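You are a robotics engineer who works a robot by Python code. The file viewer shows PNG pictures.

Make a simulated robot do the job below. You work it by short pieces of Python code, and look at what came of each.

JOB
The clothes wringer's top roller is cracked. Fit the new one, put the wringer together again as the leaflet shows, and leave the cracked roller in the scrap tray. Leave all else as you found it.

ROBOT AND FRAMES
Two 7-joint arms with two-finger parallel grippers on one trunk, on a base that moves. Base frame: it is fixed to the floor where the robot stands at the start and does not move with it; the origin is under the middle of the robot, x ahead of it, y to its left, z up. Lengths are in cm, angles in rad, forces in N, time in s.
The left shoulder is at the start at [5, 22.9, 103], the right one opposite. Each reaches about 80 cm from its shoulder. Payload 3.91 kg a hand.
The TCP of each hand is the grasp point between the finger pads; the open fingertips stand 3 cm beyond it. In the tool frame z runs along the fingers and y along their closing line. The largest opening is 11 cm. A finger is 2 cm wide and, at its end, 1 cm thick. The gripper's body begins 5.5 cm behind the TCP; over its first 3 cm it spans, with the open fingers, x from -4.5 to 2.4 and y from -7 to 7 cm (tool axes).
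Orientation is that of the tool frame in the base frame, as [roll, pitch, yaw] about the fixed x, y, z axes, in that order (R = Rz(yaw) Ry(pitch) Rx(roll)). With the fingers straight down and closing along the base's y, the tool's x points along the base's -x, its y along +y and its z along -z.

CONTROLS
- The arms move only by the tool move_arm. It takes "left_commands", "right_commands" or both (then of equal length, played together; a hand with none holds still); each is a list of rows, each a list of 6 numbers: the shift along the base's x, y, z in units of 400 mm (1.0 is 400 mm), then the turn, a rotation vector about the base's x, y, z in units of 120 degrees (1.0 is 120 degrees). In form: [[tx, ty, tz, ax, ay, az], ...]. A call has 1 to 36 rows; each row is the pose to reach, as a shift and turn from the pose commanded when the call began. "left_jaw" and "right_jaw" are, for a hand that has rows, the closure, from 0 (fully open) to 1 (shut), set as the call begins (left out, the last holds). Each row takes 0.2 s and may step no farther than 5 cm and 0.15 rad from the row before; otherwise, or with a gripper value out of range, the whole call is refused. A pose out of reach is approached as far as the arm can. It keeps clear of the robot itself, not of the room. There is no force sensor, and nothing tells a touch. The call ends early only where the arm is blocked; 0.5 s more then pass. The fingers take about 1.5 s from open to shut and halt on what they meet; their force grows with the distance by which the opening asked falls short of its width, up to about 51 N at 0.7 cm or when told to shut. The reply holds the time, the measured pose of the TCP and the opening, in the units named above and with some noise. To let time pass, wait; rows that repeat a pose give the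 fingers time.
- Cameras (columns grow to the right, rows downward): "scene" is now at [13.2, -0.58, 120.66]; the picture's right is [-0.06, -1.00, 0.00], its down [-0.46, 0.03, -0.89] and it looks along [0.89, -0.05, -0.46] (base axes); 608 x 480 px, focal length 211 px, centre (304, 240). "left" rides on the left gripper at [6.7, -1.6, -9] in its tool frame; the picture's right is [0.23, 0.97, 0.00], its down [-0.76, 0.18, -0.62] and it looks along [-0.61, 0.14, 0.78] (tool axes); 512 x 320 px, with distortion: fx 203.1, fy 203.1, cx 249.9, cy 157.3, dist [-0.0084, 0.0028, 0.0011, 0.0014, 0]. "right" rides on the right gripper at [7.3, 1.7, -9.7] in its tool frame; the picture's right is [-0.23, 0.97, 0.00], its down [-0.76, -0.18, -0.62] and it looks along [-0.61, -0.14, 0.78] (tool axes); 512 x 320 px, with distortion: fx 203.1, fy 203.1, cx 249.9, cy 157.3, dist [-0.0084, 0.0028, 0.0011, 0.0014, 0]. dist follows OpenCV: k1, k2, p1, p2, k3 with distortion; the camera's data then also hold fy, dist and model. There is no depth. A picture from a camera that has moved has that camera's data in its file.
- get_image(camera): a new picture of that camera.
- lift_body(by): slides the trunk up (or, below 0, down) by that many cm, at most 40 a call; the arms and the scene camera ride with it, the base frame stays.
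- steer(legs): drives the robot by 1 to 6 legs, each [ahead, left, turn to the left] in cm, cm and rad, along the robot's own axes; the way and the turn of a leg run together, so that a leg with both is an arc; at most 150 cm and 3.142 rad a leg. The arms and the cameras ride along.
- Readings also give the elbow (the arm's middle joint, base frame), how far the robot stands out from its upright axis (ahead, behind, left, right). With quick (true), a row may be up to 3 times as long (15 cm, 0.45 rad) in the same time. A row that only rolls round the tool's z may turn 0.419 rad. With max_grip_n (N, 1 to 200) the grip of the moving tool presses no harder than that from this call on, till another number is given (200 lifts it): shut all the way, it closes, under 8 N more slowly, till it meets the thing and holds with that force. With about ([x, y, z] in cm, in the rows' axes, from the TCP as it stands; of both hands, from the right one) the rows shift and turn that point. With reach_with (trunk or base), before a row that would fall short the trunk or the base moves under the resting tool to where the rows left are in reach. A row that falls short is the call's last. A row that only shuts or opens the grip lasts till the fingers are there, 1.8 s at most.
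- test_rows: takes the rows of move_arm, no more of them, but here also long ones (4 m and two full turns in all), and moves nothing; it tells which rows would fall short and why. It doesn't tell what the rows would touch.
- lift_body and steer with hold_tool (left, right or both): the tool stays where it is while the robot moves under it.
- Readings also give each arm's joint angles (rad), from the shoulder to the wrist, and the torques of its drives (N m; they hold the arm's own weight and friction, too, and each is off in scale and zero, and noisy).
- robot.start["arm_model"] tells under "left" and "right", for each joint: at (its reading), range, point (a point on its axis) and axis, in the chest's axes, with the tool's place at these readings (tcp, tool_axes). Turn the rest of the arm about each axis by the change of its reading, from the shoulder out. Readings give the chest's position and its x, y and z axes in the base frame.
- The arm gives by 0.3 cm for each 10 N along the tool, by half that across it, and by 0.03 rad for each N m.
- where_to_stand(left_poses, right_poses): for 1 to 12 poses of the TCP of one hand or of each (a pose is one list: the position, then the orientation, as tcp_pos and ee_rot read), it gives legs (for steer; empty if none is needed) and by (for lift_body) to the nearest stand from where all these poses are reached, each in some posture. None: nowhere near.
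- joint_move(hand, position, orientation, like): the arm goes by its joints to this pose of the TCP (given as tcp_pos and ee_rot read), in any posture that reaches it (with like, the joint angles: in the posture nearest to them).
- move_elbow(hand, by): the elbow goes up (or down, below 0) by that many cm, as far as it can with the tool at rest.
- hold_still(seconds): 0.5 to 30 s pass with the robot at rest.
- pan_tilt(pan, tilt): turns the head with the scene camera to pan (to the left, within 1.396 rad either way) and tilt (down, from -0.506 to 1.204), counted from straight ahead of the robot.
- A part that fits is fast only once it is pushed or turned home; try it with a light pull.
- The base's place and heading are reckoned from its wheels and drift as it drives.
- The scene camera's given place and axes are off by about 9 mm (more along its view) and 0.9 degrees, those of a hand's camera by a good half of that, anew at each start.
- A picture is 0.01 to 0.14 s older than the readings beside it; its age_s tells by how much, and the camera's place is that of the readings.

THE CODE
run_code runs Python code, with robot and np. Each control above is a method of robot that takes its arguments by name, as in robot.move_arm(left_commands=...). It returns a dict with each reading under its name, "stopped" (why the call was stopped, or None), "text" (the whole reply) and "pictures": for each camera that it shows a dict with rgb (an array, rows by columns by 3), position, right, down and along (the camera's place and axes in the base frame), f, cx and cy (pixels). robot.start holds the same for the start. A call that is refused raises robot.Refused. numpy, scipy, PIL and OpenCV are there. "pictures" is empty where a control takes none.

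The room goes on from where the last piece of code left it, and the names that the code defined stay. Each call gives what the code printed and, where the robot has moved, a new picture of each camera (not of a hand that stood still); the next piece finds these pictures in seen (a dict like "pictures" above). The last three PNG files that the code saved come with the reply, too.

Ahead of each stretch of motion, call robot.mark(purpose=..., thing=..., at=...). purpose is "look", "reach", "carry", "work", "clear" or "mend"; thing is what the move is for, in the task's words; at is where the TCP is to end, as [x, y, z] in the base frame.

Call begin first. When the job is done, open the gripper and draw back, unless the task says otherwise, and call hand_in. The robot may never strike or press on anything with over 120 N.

Request:
begin()

```text
The code runs in /workdir/runs/start0.
time: 0.0
left_tcp_pos: [36.84, 19.36, 109.3]
left_ee_rot: [3.141, 0.0, 3.141]
left_width: 10.99
left_joint angles: [2.077, 0.782, -1.358, 1.805, 2.098, -2.011, 1.183]
left_joint torques: [10.02, -1.95, 4.83, -2.49, -0.02, 0.0, -0.08]
left_elbow: [25.09, 43.21, 114.59]
right_tcp_pos: [33.72, -10.6, 116.69]
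right_ee_rot: [3.141, 0.0, 3.141]
right_width: 11.0
right_joint angles: [2.286, 0.501, -1.384, 1.609, -0.857, 2.011, -1.805]
right_joint torques: [10.99, -0.49, 5.41, -3.6, 0.14, 0.06, -0.05]
right_elbow: [25.92, -36.34, 121.55]
trunk travel left (down, up): [-25.0, 25.3]
robot x, y, heading: [-0.07, -0.0, 0.002]
stands out: [41.4, 29.5, 50.0, 42.6]
chest position: [0.08, 0.07, 102.97]
chest axes: [[1.0, 0.0, 0.0], [0.0, 1.0, 0.0], [0.0, 0.0, 1.0]]
head pan, tilt: [-0.056, 0.475]
at 0 s; pictures: scene, right, left
```

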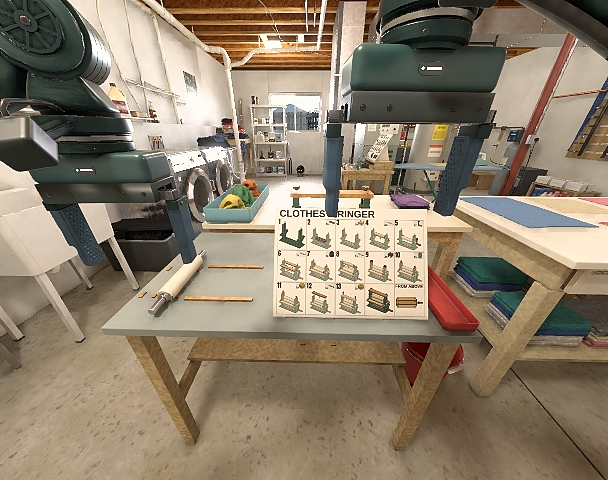

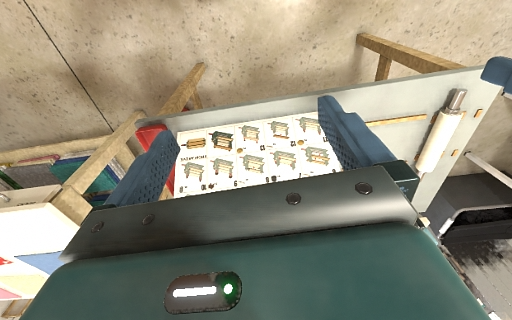

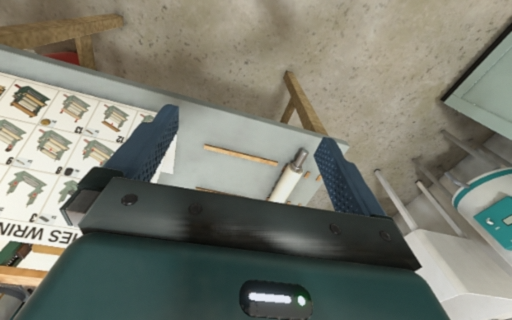

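```python
from PIL import Image
import cv2
print(robot.start.keys())
p=robot.start['pictures']
for k in p: print(k,{a:b for a,b in p[k].items() if a!='rgb'})
def crop(img,box,s,name):
    im=Image.fromarray(img).crop(box); im=im.resize((int(im.width*s),int(im.height*s)),Image.LANCZOS); im.save(name)
r=robot.get_image(camera='scene'); print(r.keys()); print(r['text'])
sc=r['pictures']['scene']
crop(sc['rgb'],(260,175,440,325),7,'a.png')
crop(sc['rgb'],(90,160,490,360),3.5,'b.png')
print(robot.start['arm_model'])
```

```text
dict_keys(['stopped', 'text', 'time', 'left_tcp_pos', 'left_ee_rot', 'left_width', 'left_joint angles', 'left_joint torques', 'left_elbow', 'right_tcp_pos', 'right_ee_rot', 'right_width', 'right_joint angles', 'right_joint torques', 'right_elbow', 'trunk travel left (down, up)', 'robot x, y, heading', 'stands out', 'chest position', 'chest axes', 'head pan, tilt', 'pictures', 'arm_model'])
scene {'position': array([ 13.2 ,  -0.58, 120.66]), 'right': array([-0.0565, -0.9984,  0.    ]), 'down': array([-0.456 ,  0.0258, -0.8896]), 'along': array([ 0.8882, -0.0502, -0.4567]), 'f': 211.1, 'cx': 304.0, 'cy': 240.0, 'age_s': 0.05}
right {'position': array([ 26.34,  -8.78, 126.46]), 'right': array([0.2267, 0.9739, 0.0023]), 'down': array([ 0.7623, -0.1789,  0.6221]), 'along': array([ 0.6062, -0.1393, -0.7829]), 'f': 203.1, 'cx': 249.9, 'cy': 157.3, 'fy': 203.1, 'dist': array([-0.0084,  0.0028,  0.0011,  0.0014,  0.    ]), 'model': 'radial', 'age_s': 0.029}
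left {'position': array([ 30.14,  17.64, 118.31]), 'right': array([-0.2268,  0.9739,  0.0013]), 'down': array([0.7623, 0.1768, 0.6226]), 'along': array([ 0.6062,  0.1422, -0.7825]), 'f': 203.1, 'cx': 249.9, 'cy': 157.3, 'fy': 203.1, 'dist': array([-0.0084,  0.0028,  0.0011,  0.0014,  0.    ]), 'model': 'radial', 'age_s': 0.044}
dict_keys(['stopped', 'text', 'taken', 'pictures'])
taken
{'left': {'at': [2.07642, 0.78208, -1.35734, 1.80519, 2.09754, -2.0101, 1.18386], 'range': [[-1.15192, 2.96706], [-0.40143, 2.56563], [-2.56563, 2.56563], [0.03491, 2.51327], [-2.86234, 2.86234], [-2.00713, 2.00713], [-3.00197, 3.00197]], 'point': [[5.0, 16.46, 0.0], [5.0, 22.9, 0.0], [10.77, 29.45, 3.2], [25.24, 43.36, 11.69], [29.96, 36.36, 16.68], [36.94, 19.27, 25.35], [36.94, 19.27, 19.85]], 'axis': [[0.0, -1.0, 0.0], [-0.4844, 0.0, 0.8749], [-0.6207, -0.7048, -0.3436], [0.604, -0.1503, -0.7827], [-0.3421, 0.8381, -0.4249], [-0.9259, -0.3778, 0.0003], [0.0005, -0.0002, 1.0]], 'slides': [False, False, False, False, False, False, False], 'tcp': [36.94, 19.27, 6.35], 'tool_axes': [[-1.0, -0.0005, 0.0005], [-0.0005, 1.0, 0.0002], [-0.0005, 0.0002, -1.0]]}, 'right': {'at': [2.28638, 0.50161, -1.38474, 1.60937, -0.85643, 2.00992, -1.80397], 'range': [[-1.15192, 2.96706], [-0.40143, 2.56563], [-2.56563, 2.56563], [0.03491, 2.51327], [-2.86234, 2.86234], [-2.00713, 2.00713], [-3.00197, 3.00197]], 'point': [[5.0, -16.46, 0.0], [5.0, -22.9, 0.0], [11.15, -27.37, 5.35], [25.98, -36.08, 18.73], [29.34, -28.53, 24.02], [33.61, -10.59, 32.73], [33.61, -10.58, 27.23]], 'axis': [[0.0, -1.0, 0.0], [0.6561, 0.0, -0.7547], [0.6617, -0.4808, 0.5753], [-0.7119, -0.1621, 0.6833], [0.2096, 0.8796, 0.4271], [-0.9728, 0.2316, 0.0003], [0.0002, 0.0021, -1.0]], 'slides': [False, False, False, False, False, False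, False], 'tcp': [33.61, -10.55, 13.73], 'tool_axes': [[-1.0, 0.0006, -0.0002], [0.0006, 1.0, 0.0021], [0.0002, 0.0021, -1.0]]}}
at 0 s; pictures: a.png, b.png
```

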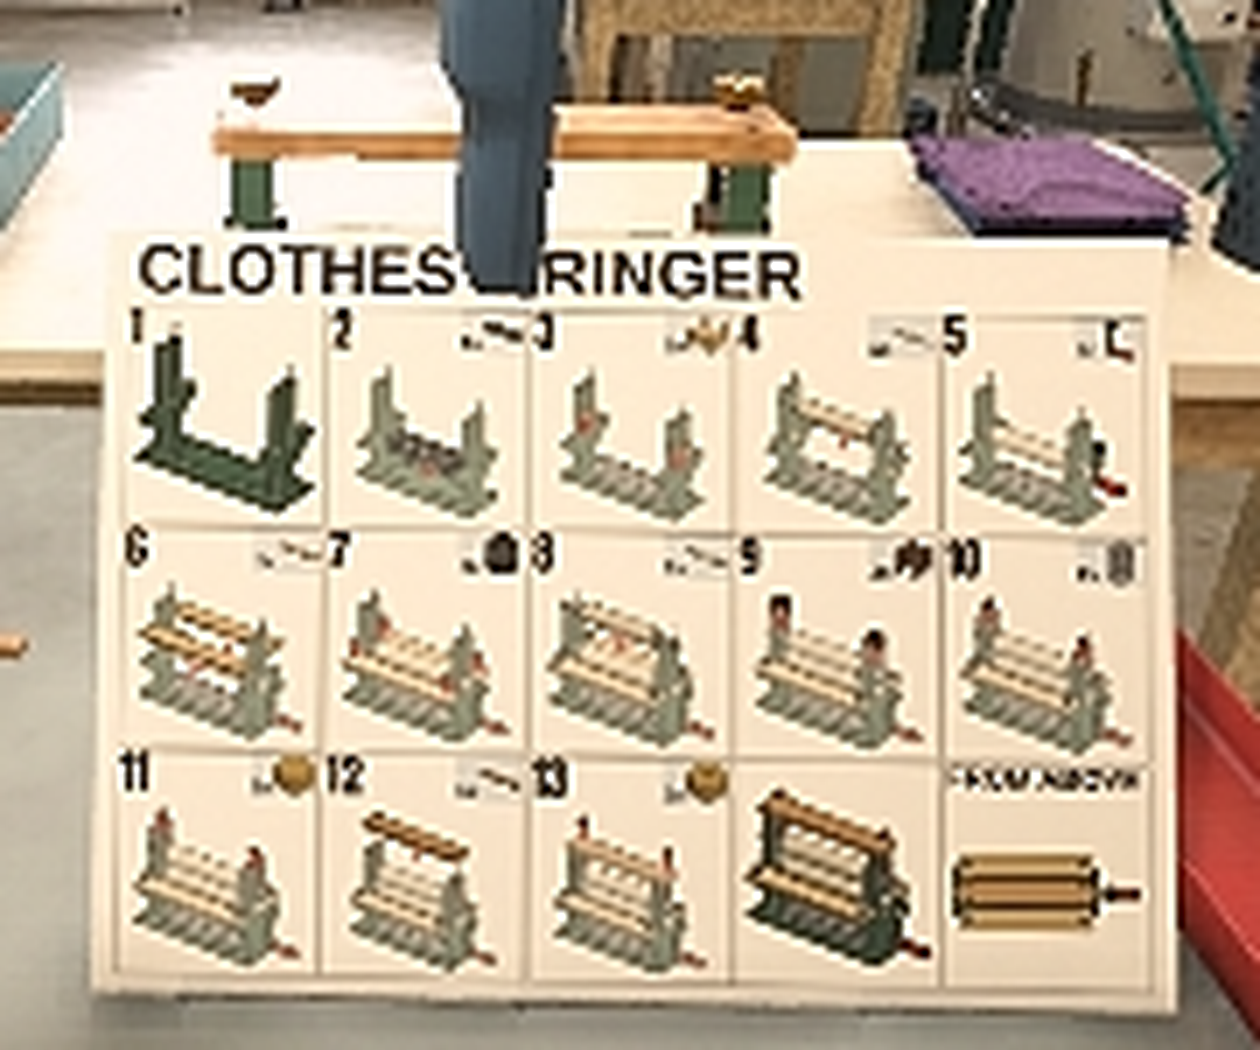

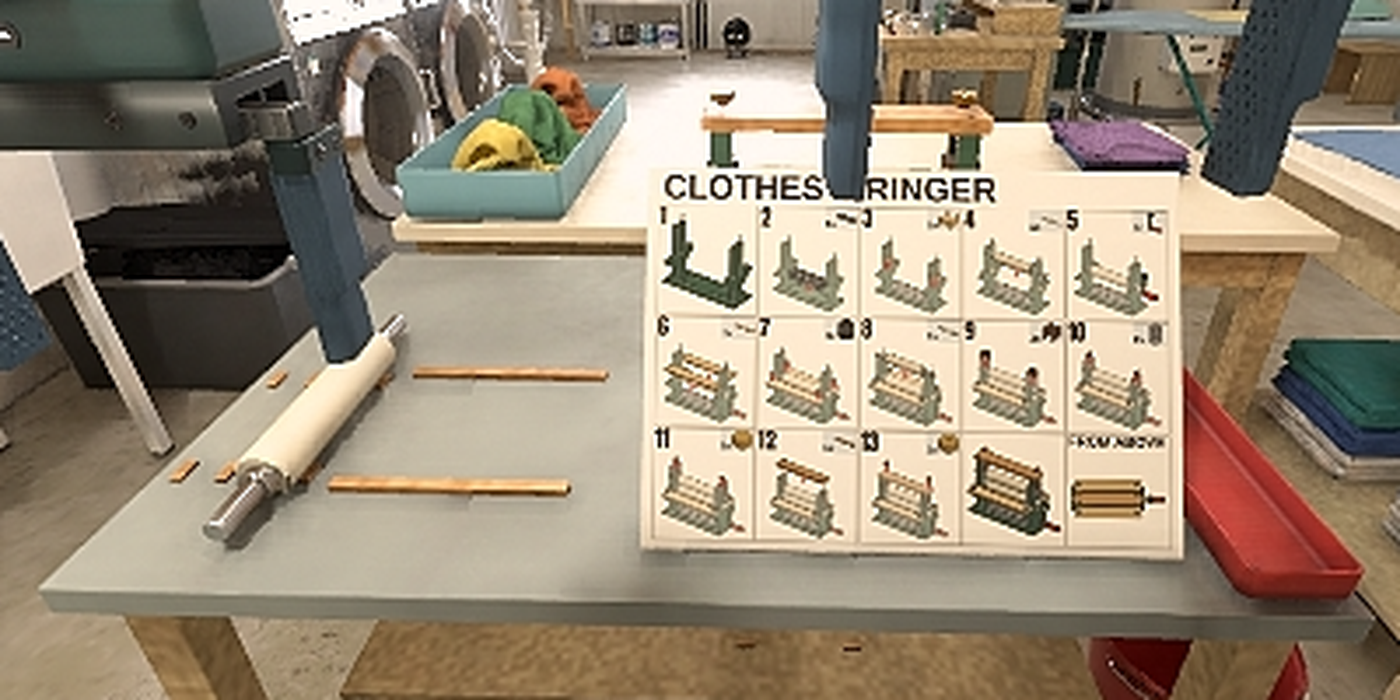

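```python
from scipy.spatial.transform import Rotation as Rot, Slerp
np.set_printoptions(precision=2,suppress=True,linewidth=160)
def ray(c,u,v):
    if 'dist' in c:
        K=np.array([[c['f'],0,c['cx']],[0,c.get('fy',c['f']),c['cy']],[0,0,1]])
        x,y=cv2.undistortPoints(np.array([[[u,v]]],float),K,np.array(c['dist'],float))[0,0]
    else: x,y=(u-c['cx'])/c['f'],(v-c['cy'])/c['f']
    d=np.array(c['along'])+x*np.array(c['right'])+y*np.array(c['down'])
    return np.array(c['position'],float),d/np.linalg.norm(d)
def onz(c,u,v,z,ax=2):
    o,d=ray(c,u,v); return o+d*(z-o[ax])/d[ax]
def tri(*obs):
    A=np.zeros((3,3));b=np.zeros(3);L=[]
    for c,u,v in obs:
        o,d=ray(c,u,v);M=np.eye(3)-np.outer(d,d);A+=M;b+=M@o;L.append((o,M))
    P=np.linalg.solve(A,b); return P,np.array([np.linalg.norm(M@(P-o)) for o,M in L])
def proj(c,P):
    P=np.atleast_2d(np.array(P,float))-c['position']
    X=np.stack([P@c['right'],P@c['down'],P@c['along']],1)
    x,y=X[:,0]/X[:,2],X[:,1]/X[:,2]
    if 'dist' in c:
        k1,k2,p1,p2,k3=c['dist'];r2=x*x+y*y;g=1+k1*r2+k2*r2*r2+k3*r2**3
        x,y=x*g+2*p1*x*y+p2*(r2+2*x*x),y*g+p1*(r2+2*y*y)+2*p2*x*y
    return np.stack([c['cx']+c['f']*x,c['cy']+c.get('fy',c['f'])*y],1)
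from PIL import ImageDraw
def zoom(c,box,s,name,grid=10,pts=None,rot=False):
    img=c['rgb'] if isinstance(c,dict) else c
    im=Image.fromarray(np.clip(img,0,255).astype(np.uint8)).crop(box); im=im.resize((int(im.width*s),int(im.height*s)),Image.BICUBIC)
    d=ImageDraw.Draw(im)
    if pts is not None:
        for u,v in pts:
            x,y=(u+.5-box[0])*s,(v+.5-box[1])*s; d.line([x-5,y,x+5,y],fill=(255,0,255)); d.line([x,y-5,x,y+5],fill=(255,0,255))
    if rot: im=im.rotate(180)
    elif grid:
        for u in range((box[0]//grid+1)*grid,box[2],grid):
            x=(u+.5-box[0])*s; d.line([x,0,x,8],fill=(255,255,0)); d.text((x+2,8),str(u),fill=(255,0,0))
        for v in range((box[1]//grid+1)*grid,box[3],grid):
            y=(v+.5-box[1])*s; d.line([0,y,8,y],fill=(255,255,0)); d.text((10,y-5),str(v),fill=(255,0,0))
    im.save(name)
def shot(cam,n=4):
    L=[robot.get_image(camera=cam)['pictures'][cam] for i in range(n)]
    c=dict(L[-1]); c['rgb']=np.mean([l['rgb'].astype(float) for l in L],0).round().astype(np.uint8)
    for k in ['position','right','down','along']: c[k]=np.mean([l[k] for l in L],0)
    return c
S0,R0,L0=shot('scene'),shot('right'),shot('left')
zoom(R0,(120,50,512,210),3.5,'a.png',grid=20)
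zoom(L0,(0,30,400,290),3.5,'b.png',grid=20)
zoom(S0,(90,180,490,350),3.5,'c.png',grid=20)
```

```text
at 0 s; pictures: a.png, b.png, c.png
```

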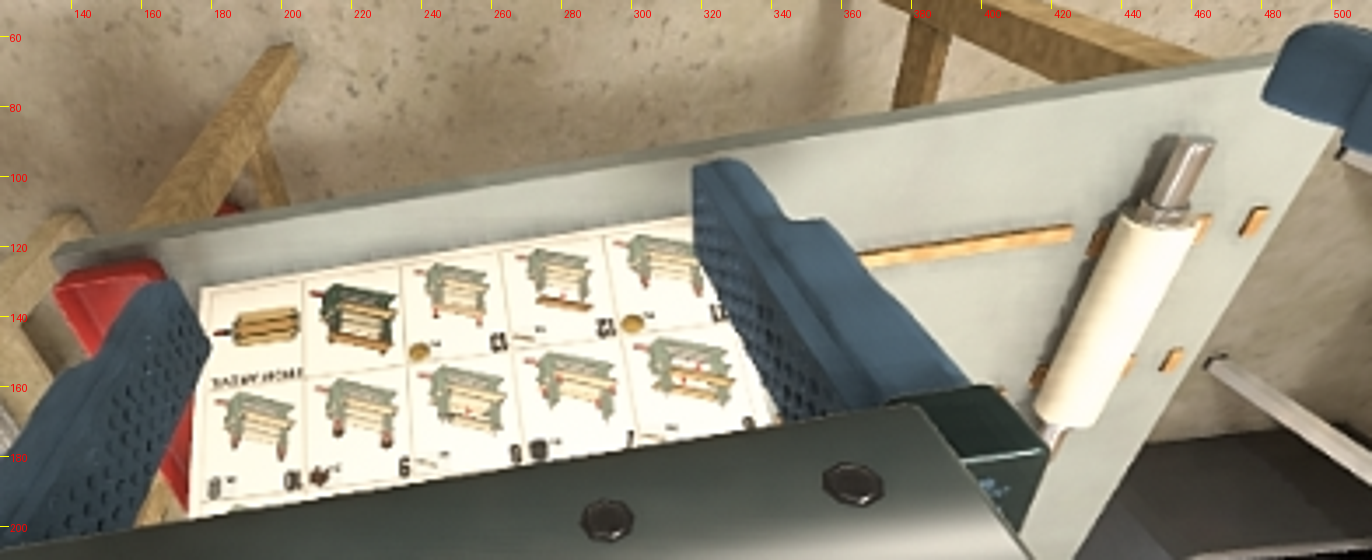

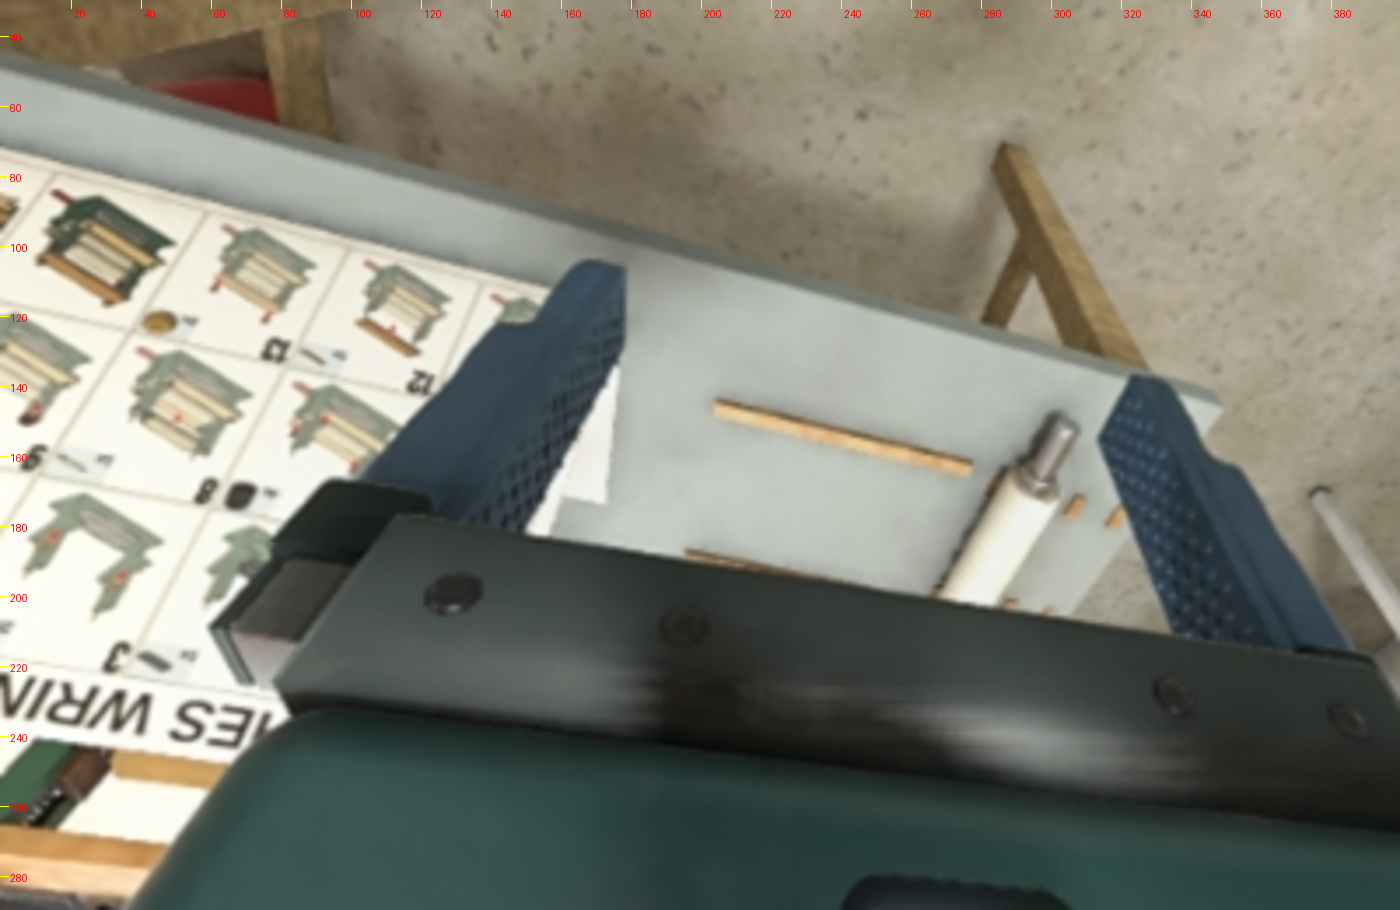

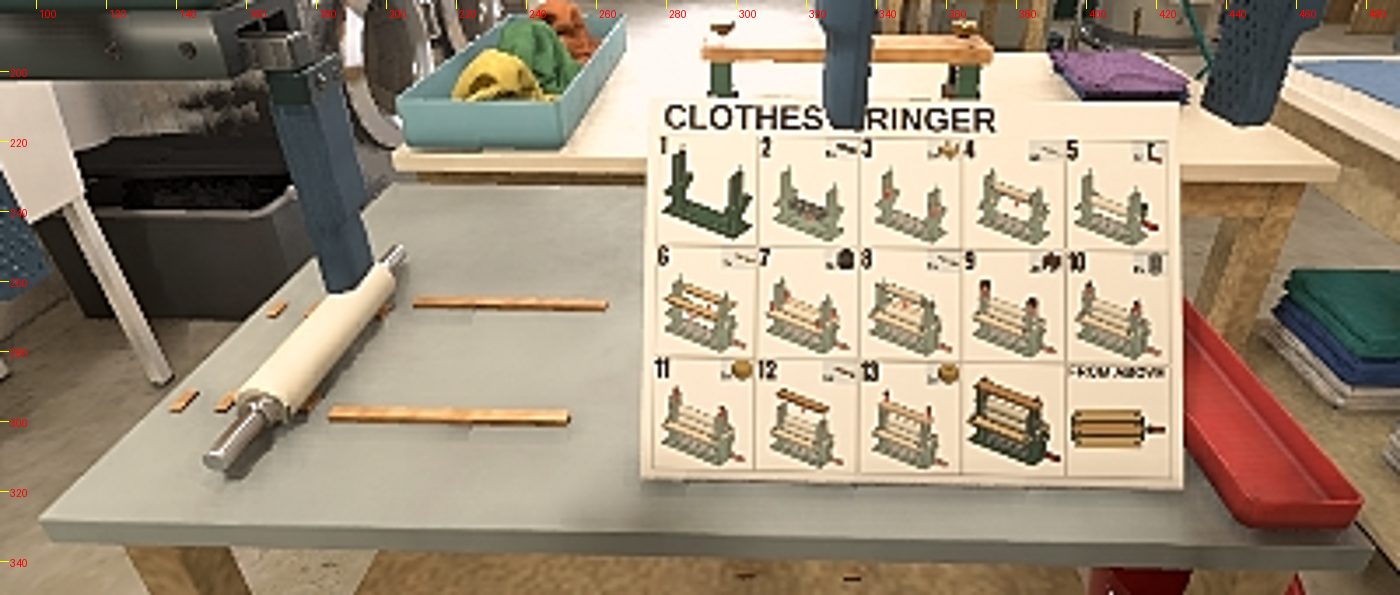

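```python
print('strip left end',tri((S0,183.5,297.5),(L0,277,163),(R0,426,116)))
print('strip right end',tri((S0,252,298.5),(L0,204,146)))
print('leaf BR',tri((S0,427.5,318.5),(R0,177,132)))
print('table FL',tri((S0,101.5,328),(L0,348.5,146)))
print('table FR',tri((S0,481,336),(R0,134.5,124)))
print('cap icon 13',tri((S0,360.5,286),(R0,239.5,150),(L0,45,121)))
print('icon 7',tri((S0,331,253.5),(R0,273.5,178),(L0,68,171)))
print('icon 11',tri((S0,301.5,285),(R0,300.5,142)))
print('roller near end',tri((S0,151,311),(R0,460,90),(L0,303,150)))
print('foot L',tri((S0,190,442),(L0,288,71)))
print(onz(S0,190,442,0),onz(S0,400,447,0))
```

```text
strip left end (array([62.19, 32.18, 77.07]), array([0.46, 0.37, 0.6 ]))
strip right end (array([63.1 , 12.74, 75.01]), array([0.37, 0.37]))
leaf BR (array([ 51.06, -35.38,  77.07]), array([0.23, 0.23]))
table FL (array([53.54, 48.76, 76.25]), array([0.06, 0.06]))
table FR (array([ 46.85, -47.38,  74.83]), array([0.19, 0.19]))
cap icon 13 (array([ 58.65, -18.88,  81.66]), array([0.62, 0.64, 0.37]))
icon 7 (array([ 63.63, -10.94,  89.53]), array([0.64, 0.6 , 0.34]))
icon 11 (array([56.94, -2.65, 84.77]), array([0.29, 0.29]))
roller near end (array([54.84, 36.12, 79.59]), array([0.38, 0.7 , 0.34]))
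foot L (array([55.83, 44.65,  5.3 ]), array([0.11, 0.11]))
[57.7 46.8  0. ] [ 50.91 -44.06   0.  ]
at 0 s; pictures: none, as the robot has not moved
```

```python
def RR(e): return Rot.from_euler('xyz',e)
CMD={h:(np.array(robot.start[h+'_tcp_pos'],float),RR(robot.start[h+'_ee_rot'])) for h in ('left','right')}
LAST=robot.start
def toolR(pitch_down,yaw=0.,roll=0.):
    # fingers point pitch_down (deg) below the horizontal toward heading yaw (rad); roll about the fingers (deg)
    a=np.radians(pitch_down)
    z=np.array([np.cos(a),0,-np.sin(a)]);x=np.array([-np.sin(a),0,-np.cos(a)]);y=np.array([0,1.,0])
    return Rot.from_rotvec([0,0,yaw])*Rot.from_matrix(np.stack([x,y,z],1))*Rot.from_rotvec([0,0,np.radians(roll)])
def plan(h,wps,v=4.0,w=0.13,blend=2.0,n=None,ease=True):
    P=[CMD[h][0]]+[np.array(p,float) for p,_ in wps]; Q=[CMD[h][1]]
    for _,q in wps: Q.append(Q[-1] if q is None else q)
    c=[max(np.linalg.norm(P[i+1]-P[i])/v,(Q[i+1]*Q[i].inv()).magnitude()/w,1e-4) for i in range(len(wps))]
    T=np.r_[0,np.cumsum(c)]
    N=max(1,int(np.ceil(T[-1]+(1.0 if ease else 0)-1e-6)))
    if n: N=max(N,n)
    if ease and N>=3:
        sp=np.ones(N); sp[0]=sp[-1]=0.5
        s=np.cumsum(sp)/sp.sum()*T[-1]
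    else: s=np.arange(1,N+1)/N*T[-1]
    s=np.clip(s,0,T[-1]); sl=Slerp(T,Rot.concatenate(Q))
    return [(np.array([np.interp(t,T,[p[k] for p in P]) for k in range(3)]),sl(t)) for t in s]
def torows(h,poses):
    p0,q0=CMD[h]
    return [list((p-p0)/40.)+list((q*q0.inv()).as_rotvec()/np.radians(120)) for p,q in poses]
def meas(r,h): return np.array(r[h+'_tcp_pos'],float),RR(r[h+'_ee_rot'])
def report(r,hs):
    for h in hs:
        p,q=meas(r,h)
        print(h,'tcp',p,'err',p-CMD[h][0],'roterr',np.round((q*CMD[h][1].inv()).as_rotvec(),3).tolist(),'w',r[h+'_width'],'j',np.array(r[h+'_joint angles']),'tq',np.array(r[h+'_joint torques']))
    print('t',r['time'],'stopped',r['stopped'],'chest',r['chest position'])
def run(left=None,right=None,lj=None,rj=None,quiet=False,**kw):
    global LAST
    D={h:list(x) for h,x in (('left',left),('right',right)) if x is not None}
    N=max(len(x) for x in D.values())
    for h in D: D[h]+= [D[h][-1]]*(N-len(D[h]))
    for i in range(0,N,36):
        a=dict(kw)
        for h in D: a[h+'_commands']=torows(h,D[h][i:i+36])
        if i==0:
            if lj is not None: a['left_jaw']=float(lj)
            if rj is not None: a['right_jaw']=float(rj)
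        r=robot.move_arm(**a); LAST=r
        for h in D: CMD[h]=D[h][i:i+36][-1]
        if r['stopped']: print('STOPPED',r['text']); break
    if not quiet: report(r,D)
    return r
def go(h,wps,jaw=None,v=4.0,w=0.13,n=None,**kw):
    ps=plan(h,wps,v,w,n=n)
    return run(**{h:ps,('lj' if h=='left' else 'rj'):jaw},**kw)
def test(h,wps):
    r=robot.test_rows(**{h+'_commands':torows(h,plan(h,wps))[:36]}); print(r['text'])
CAMOFF={'right':np.array([7.3,1.7,-9.7]),'left':np.array([6.7,-1.6,-9.])}
YAW=-0.07
qA=toolR(48,YAW)
camA=np.array([55.2,-16.5,80.6])+20.5*np.array([-0.794,0.055,0.607])
pA=camA-qA.apply(CAMOFF['right']); print(pA)
test('right',[(pA,qA)])
```

```text
[ 50.69 -17.9   90.72]
every row is in reach
at 0 s; pictures: scene
```

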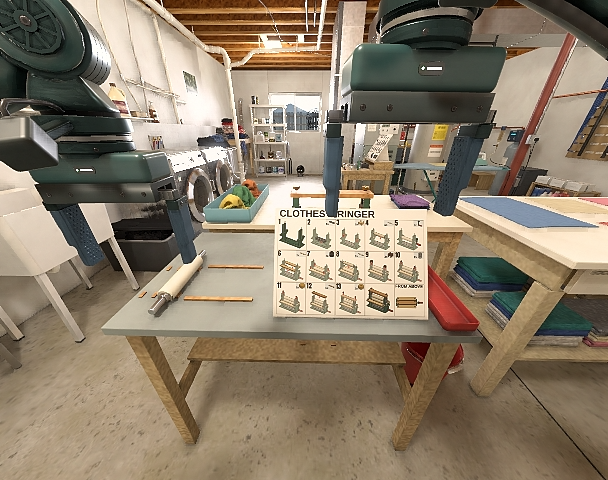

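```python
robot.mark(purpose='look',thing='leaflet',at=list(pA))
r=go('right',[(pA,qA)])
RA=shot('right',6)
zoom(RA,(0,0,512,200),3,'a.png',rot=True)
```

```text
right tcp [ 50.75 -17.93  90.51] err [ 0.06 -0.03 -0.21] roterr [-0.001, -0.003, 0.006] w 11.0 j [ 1.91  0.82 -1.91  2.12 -2.17  1.25 -1.64] tq [12.33 -0.86  7.32 -1.72 -0.4   0.05 -0.03]
t 2.3 stopped None chest [0.08, 0.07, 103.01]
at 2 s; pictures: scene, right, a.png
```

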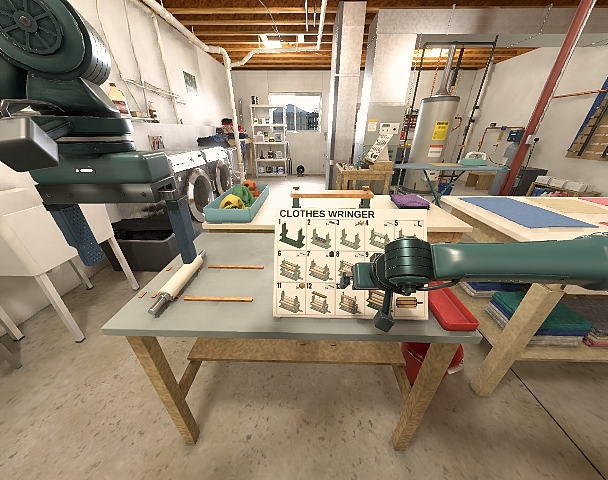

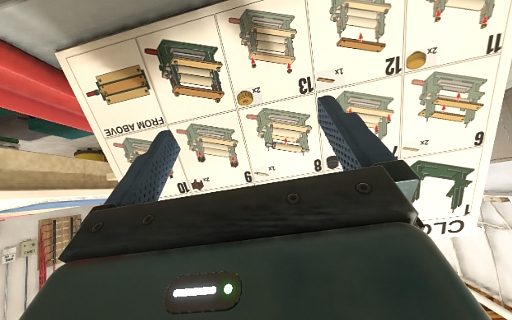

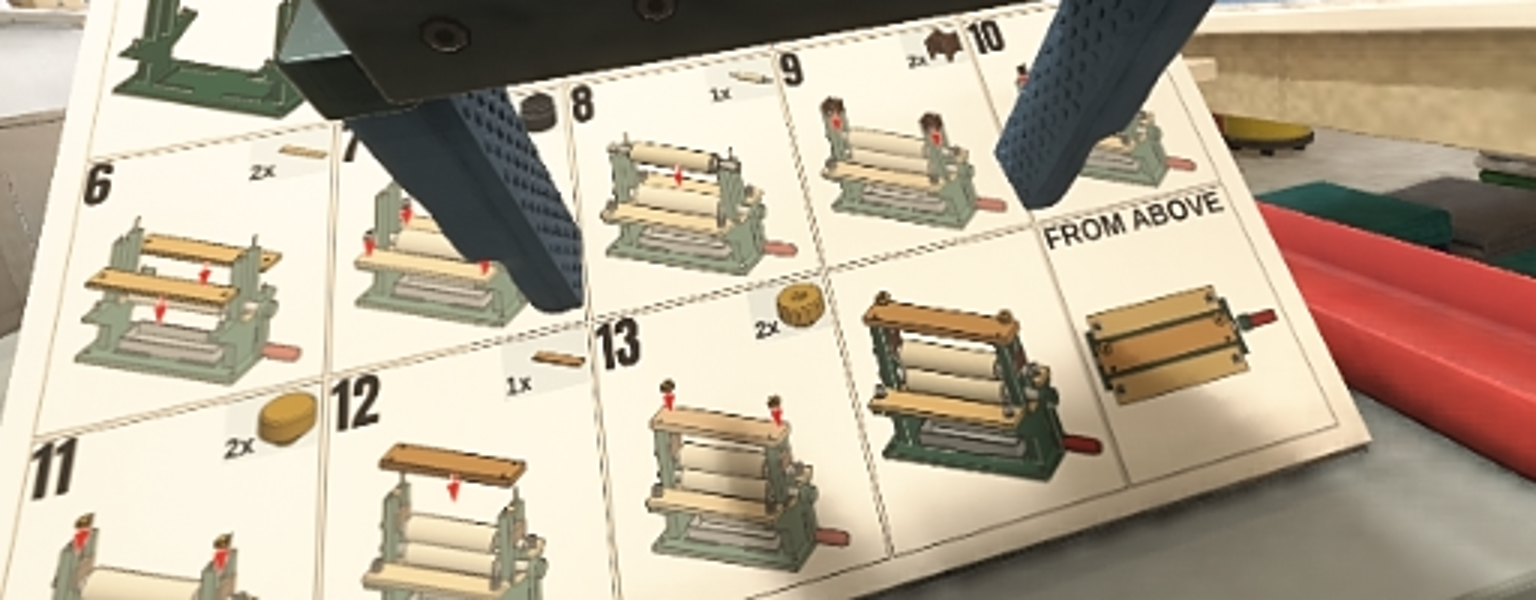

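```python
RA=shot('right',12)
zoom(RA,(75,25,310,120),6.5,'a.png',rot=True)
zoom(RA,(160,105,330,195),9,'b.png',rot=True)
zoom(RA,(300,0,512,90),7,'c.png',rot=True)
```

```text
at 2 s; pictures: a.png, b.png, c.png
```

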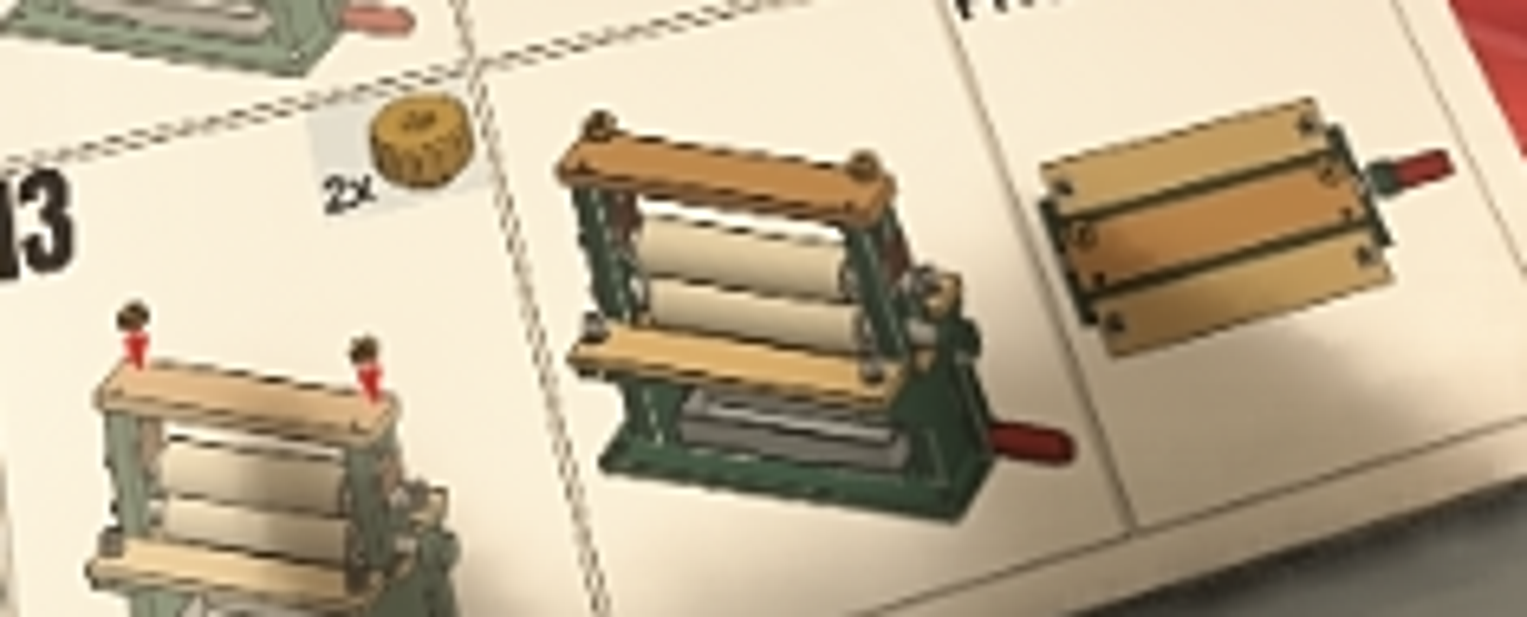

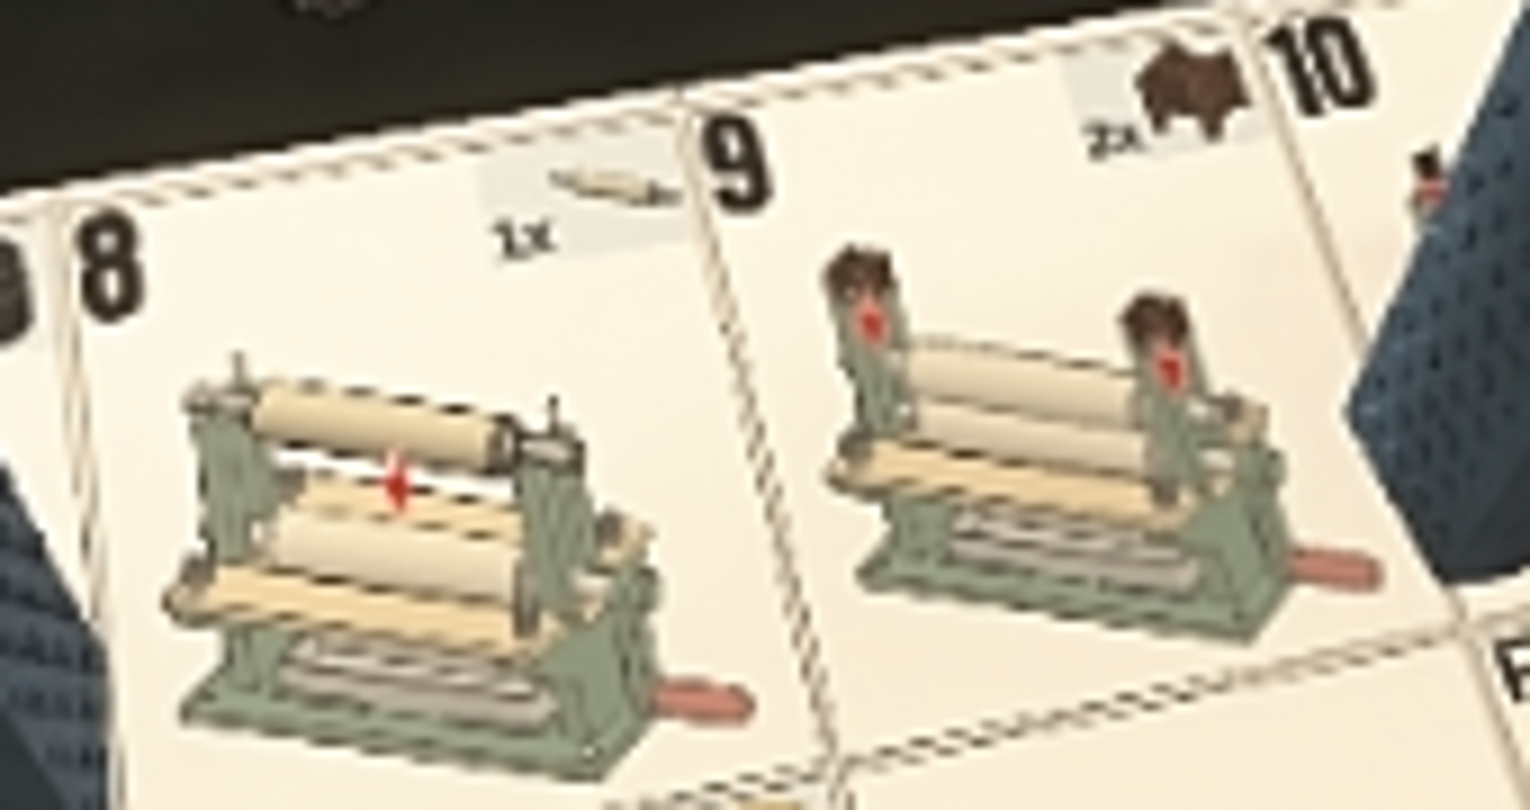

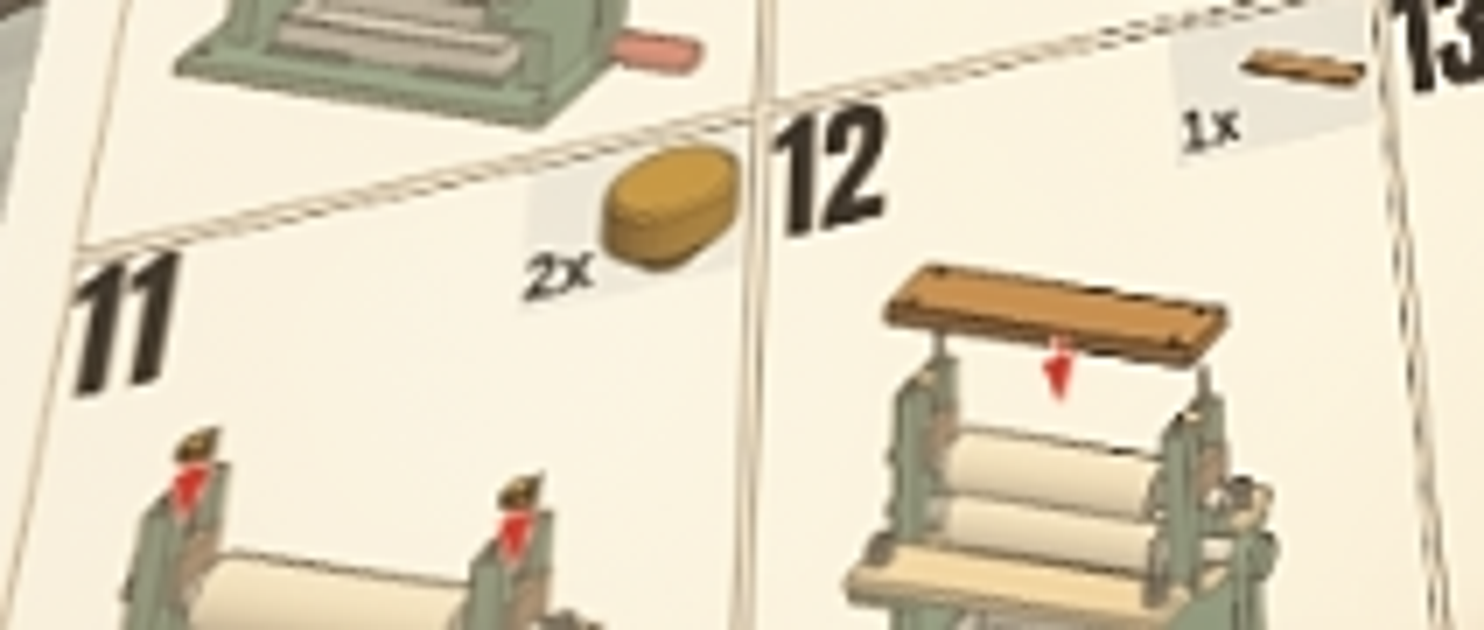

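```python
pB=pA+np.array([3.2,-7,7.5])
robot.mark(purpose='look',thing='leaflet',at=list(pB))
r=go('right',[(pB,qA)])
RB=shot('right',10)
zoom(RB,(110,0,440,130),4.6,'a.png',rot=True)
```

```text
right tcp [ 53.88 -25.02  98.35] err [-0.01 -0.12  0.13] roterr [0.002, -0.002, -0.003] w 11.0 j [ 2.04  0.97 -1.83  1.96 -1.93  1.23 -2.01] tq [12.3  -3.3   7.6  -2.03 -0.43 -0.13 -0.04]
t 3.5 stopped None chest [0.08, 0.07, 103.01]
at 4 s; pictures: scene, right, a.png
```

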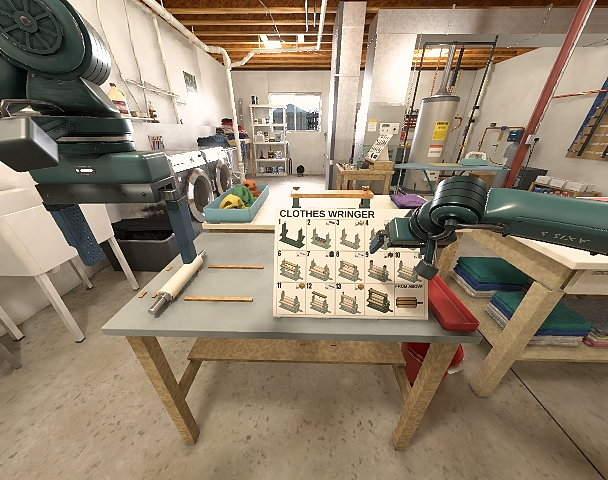

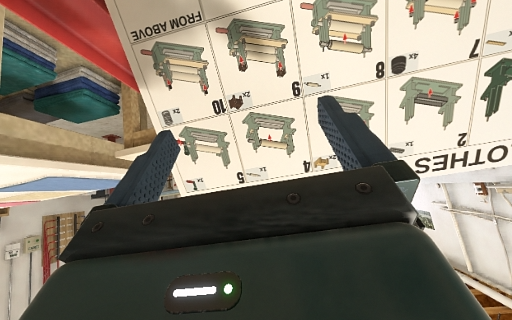

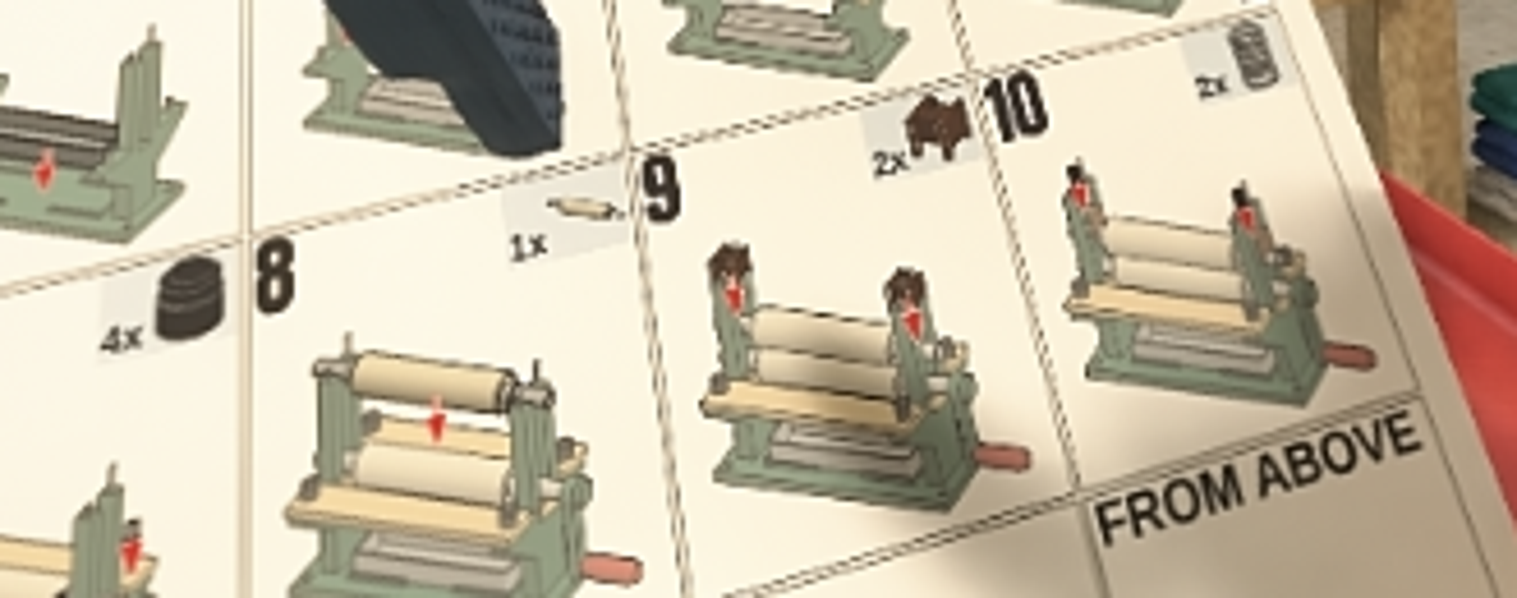

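```python
zoom(RB,(300,0,385,70),14,'c.png',rot=True)
S1=shot('scene')
robot.mark(purpose='look',thing='clothes wringer',at=list(pB+[0,0,22]))
r=robot.lift_body(by=22); print(r['text'])
def sync(r,hs=('left','right')):
    for h in hs: CMD[h]=meas(r,h)
sync(r)
S2=shot('scene')
zoom(S2,(260,200,420,320),9,'a.png')
zoom(S1,(280,180,390,215),12,'b.png')
```

```text
time: 6.8
left_tcp_pos: [36.91, 19.28, 131.25]
left_ee_rot: [3.141, -0.001, 3.141]
left_width: 10.99
left_joint angles: [2.07, 0.784, -1.354, 1.81, 2.094, -2.009, 1.187]
left_joint torques: [10.57, -2.56, 5.17, -2.69, 0.07, -0.11, -0.07]
left_elbow: [25.25, 43.4, 136.81]
right_tcp_pos: [54.03, -24.89, 120.21]
right_ee_rot: [3.14, 0.735, 3.067]
right_width: 11.0
right_joint angles: [2.047, 0.969, -1.852, 1.957, -1.936, 1.222, -2.002]
right_joint torques: [12.75, -3.27, 7.91, -2.4, -0.28, -0.14, -0.1]
right_elbow: [22.2, -47.41, 133.55]
trunk travel left (down, up): [-47.0, 3.3]
robot x, y, heading: [-0.07, -0.0, 0.002]
stands out: [57.1, 29.5, 50.0, 54.1]
chest position: [0.0, -0.01, 125.15]
chest axes: [[1.0, 0.0, -0.0001], [0.0, 1.0, 0.0], [0.0001, 0.0, 1.0]]
head pan, tilt: [-0.056, 0.475]
at 7 s; pictures: scene, right, left, c.png, a.png, b.png
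```

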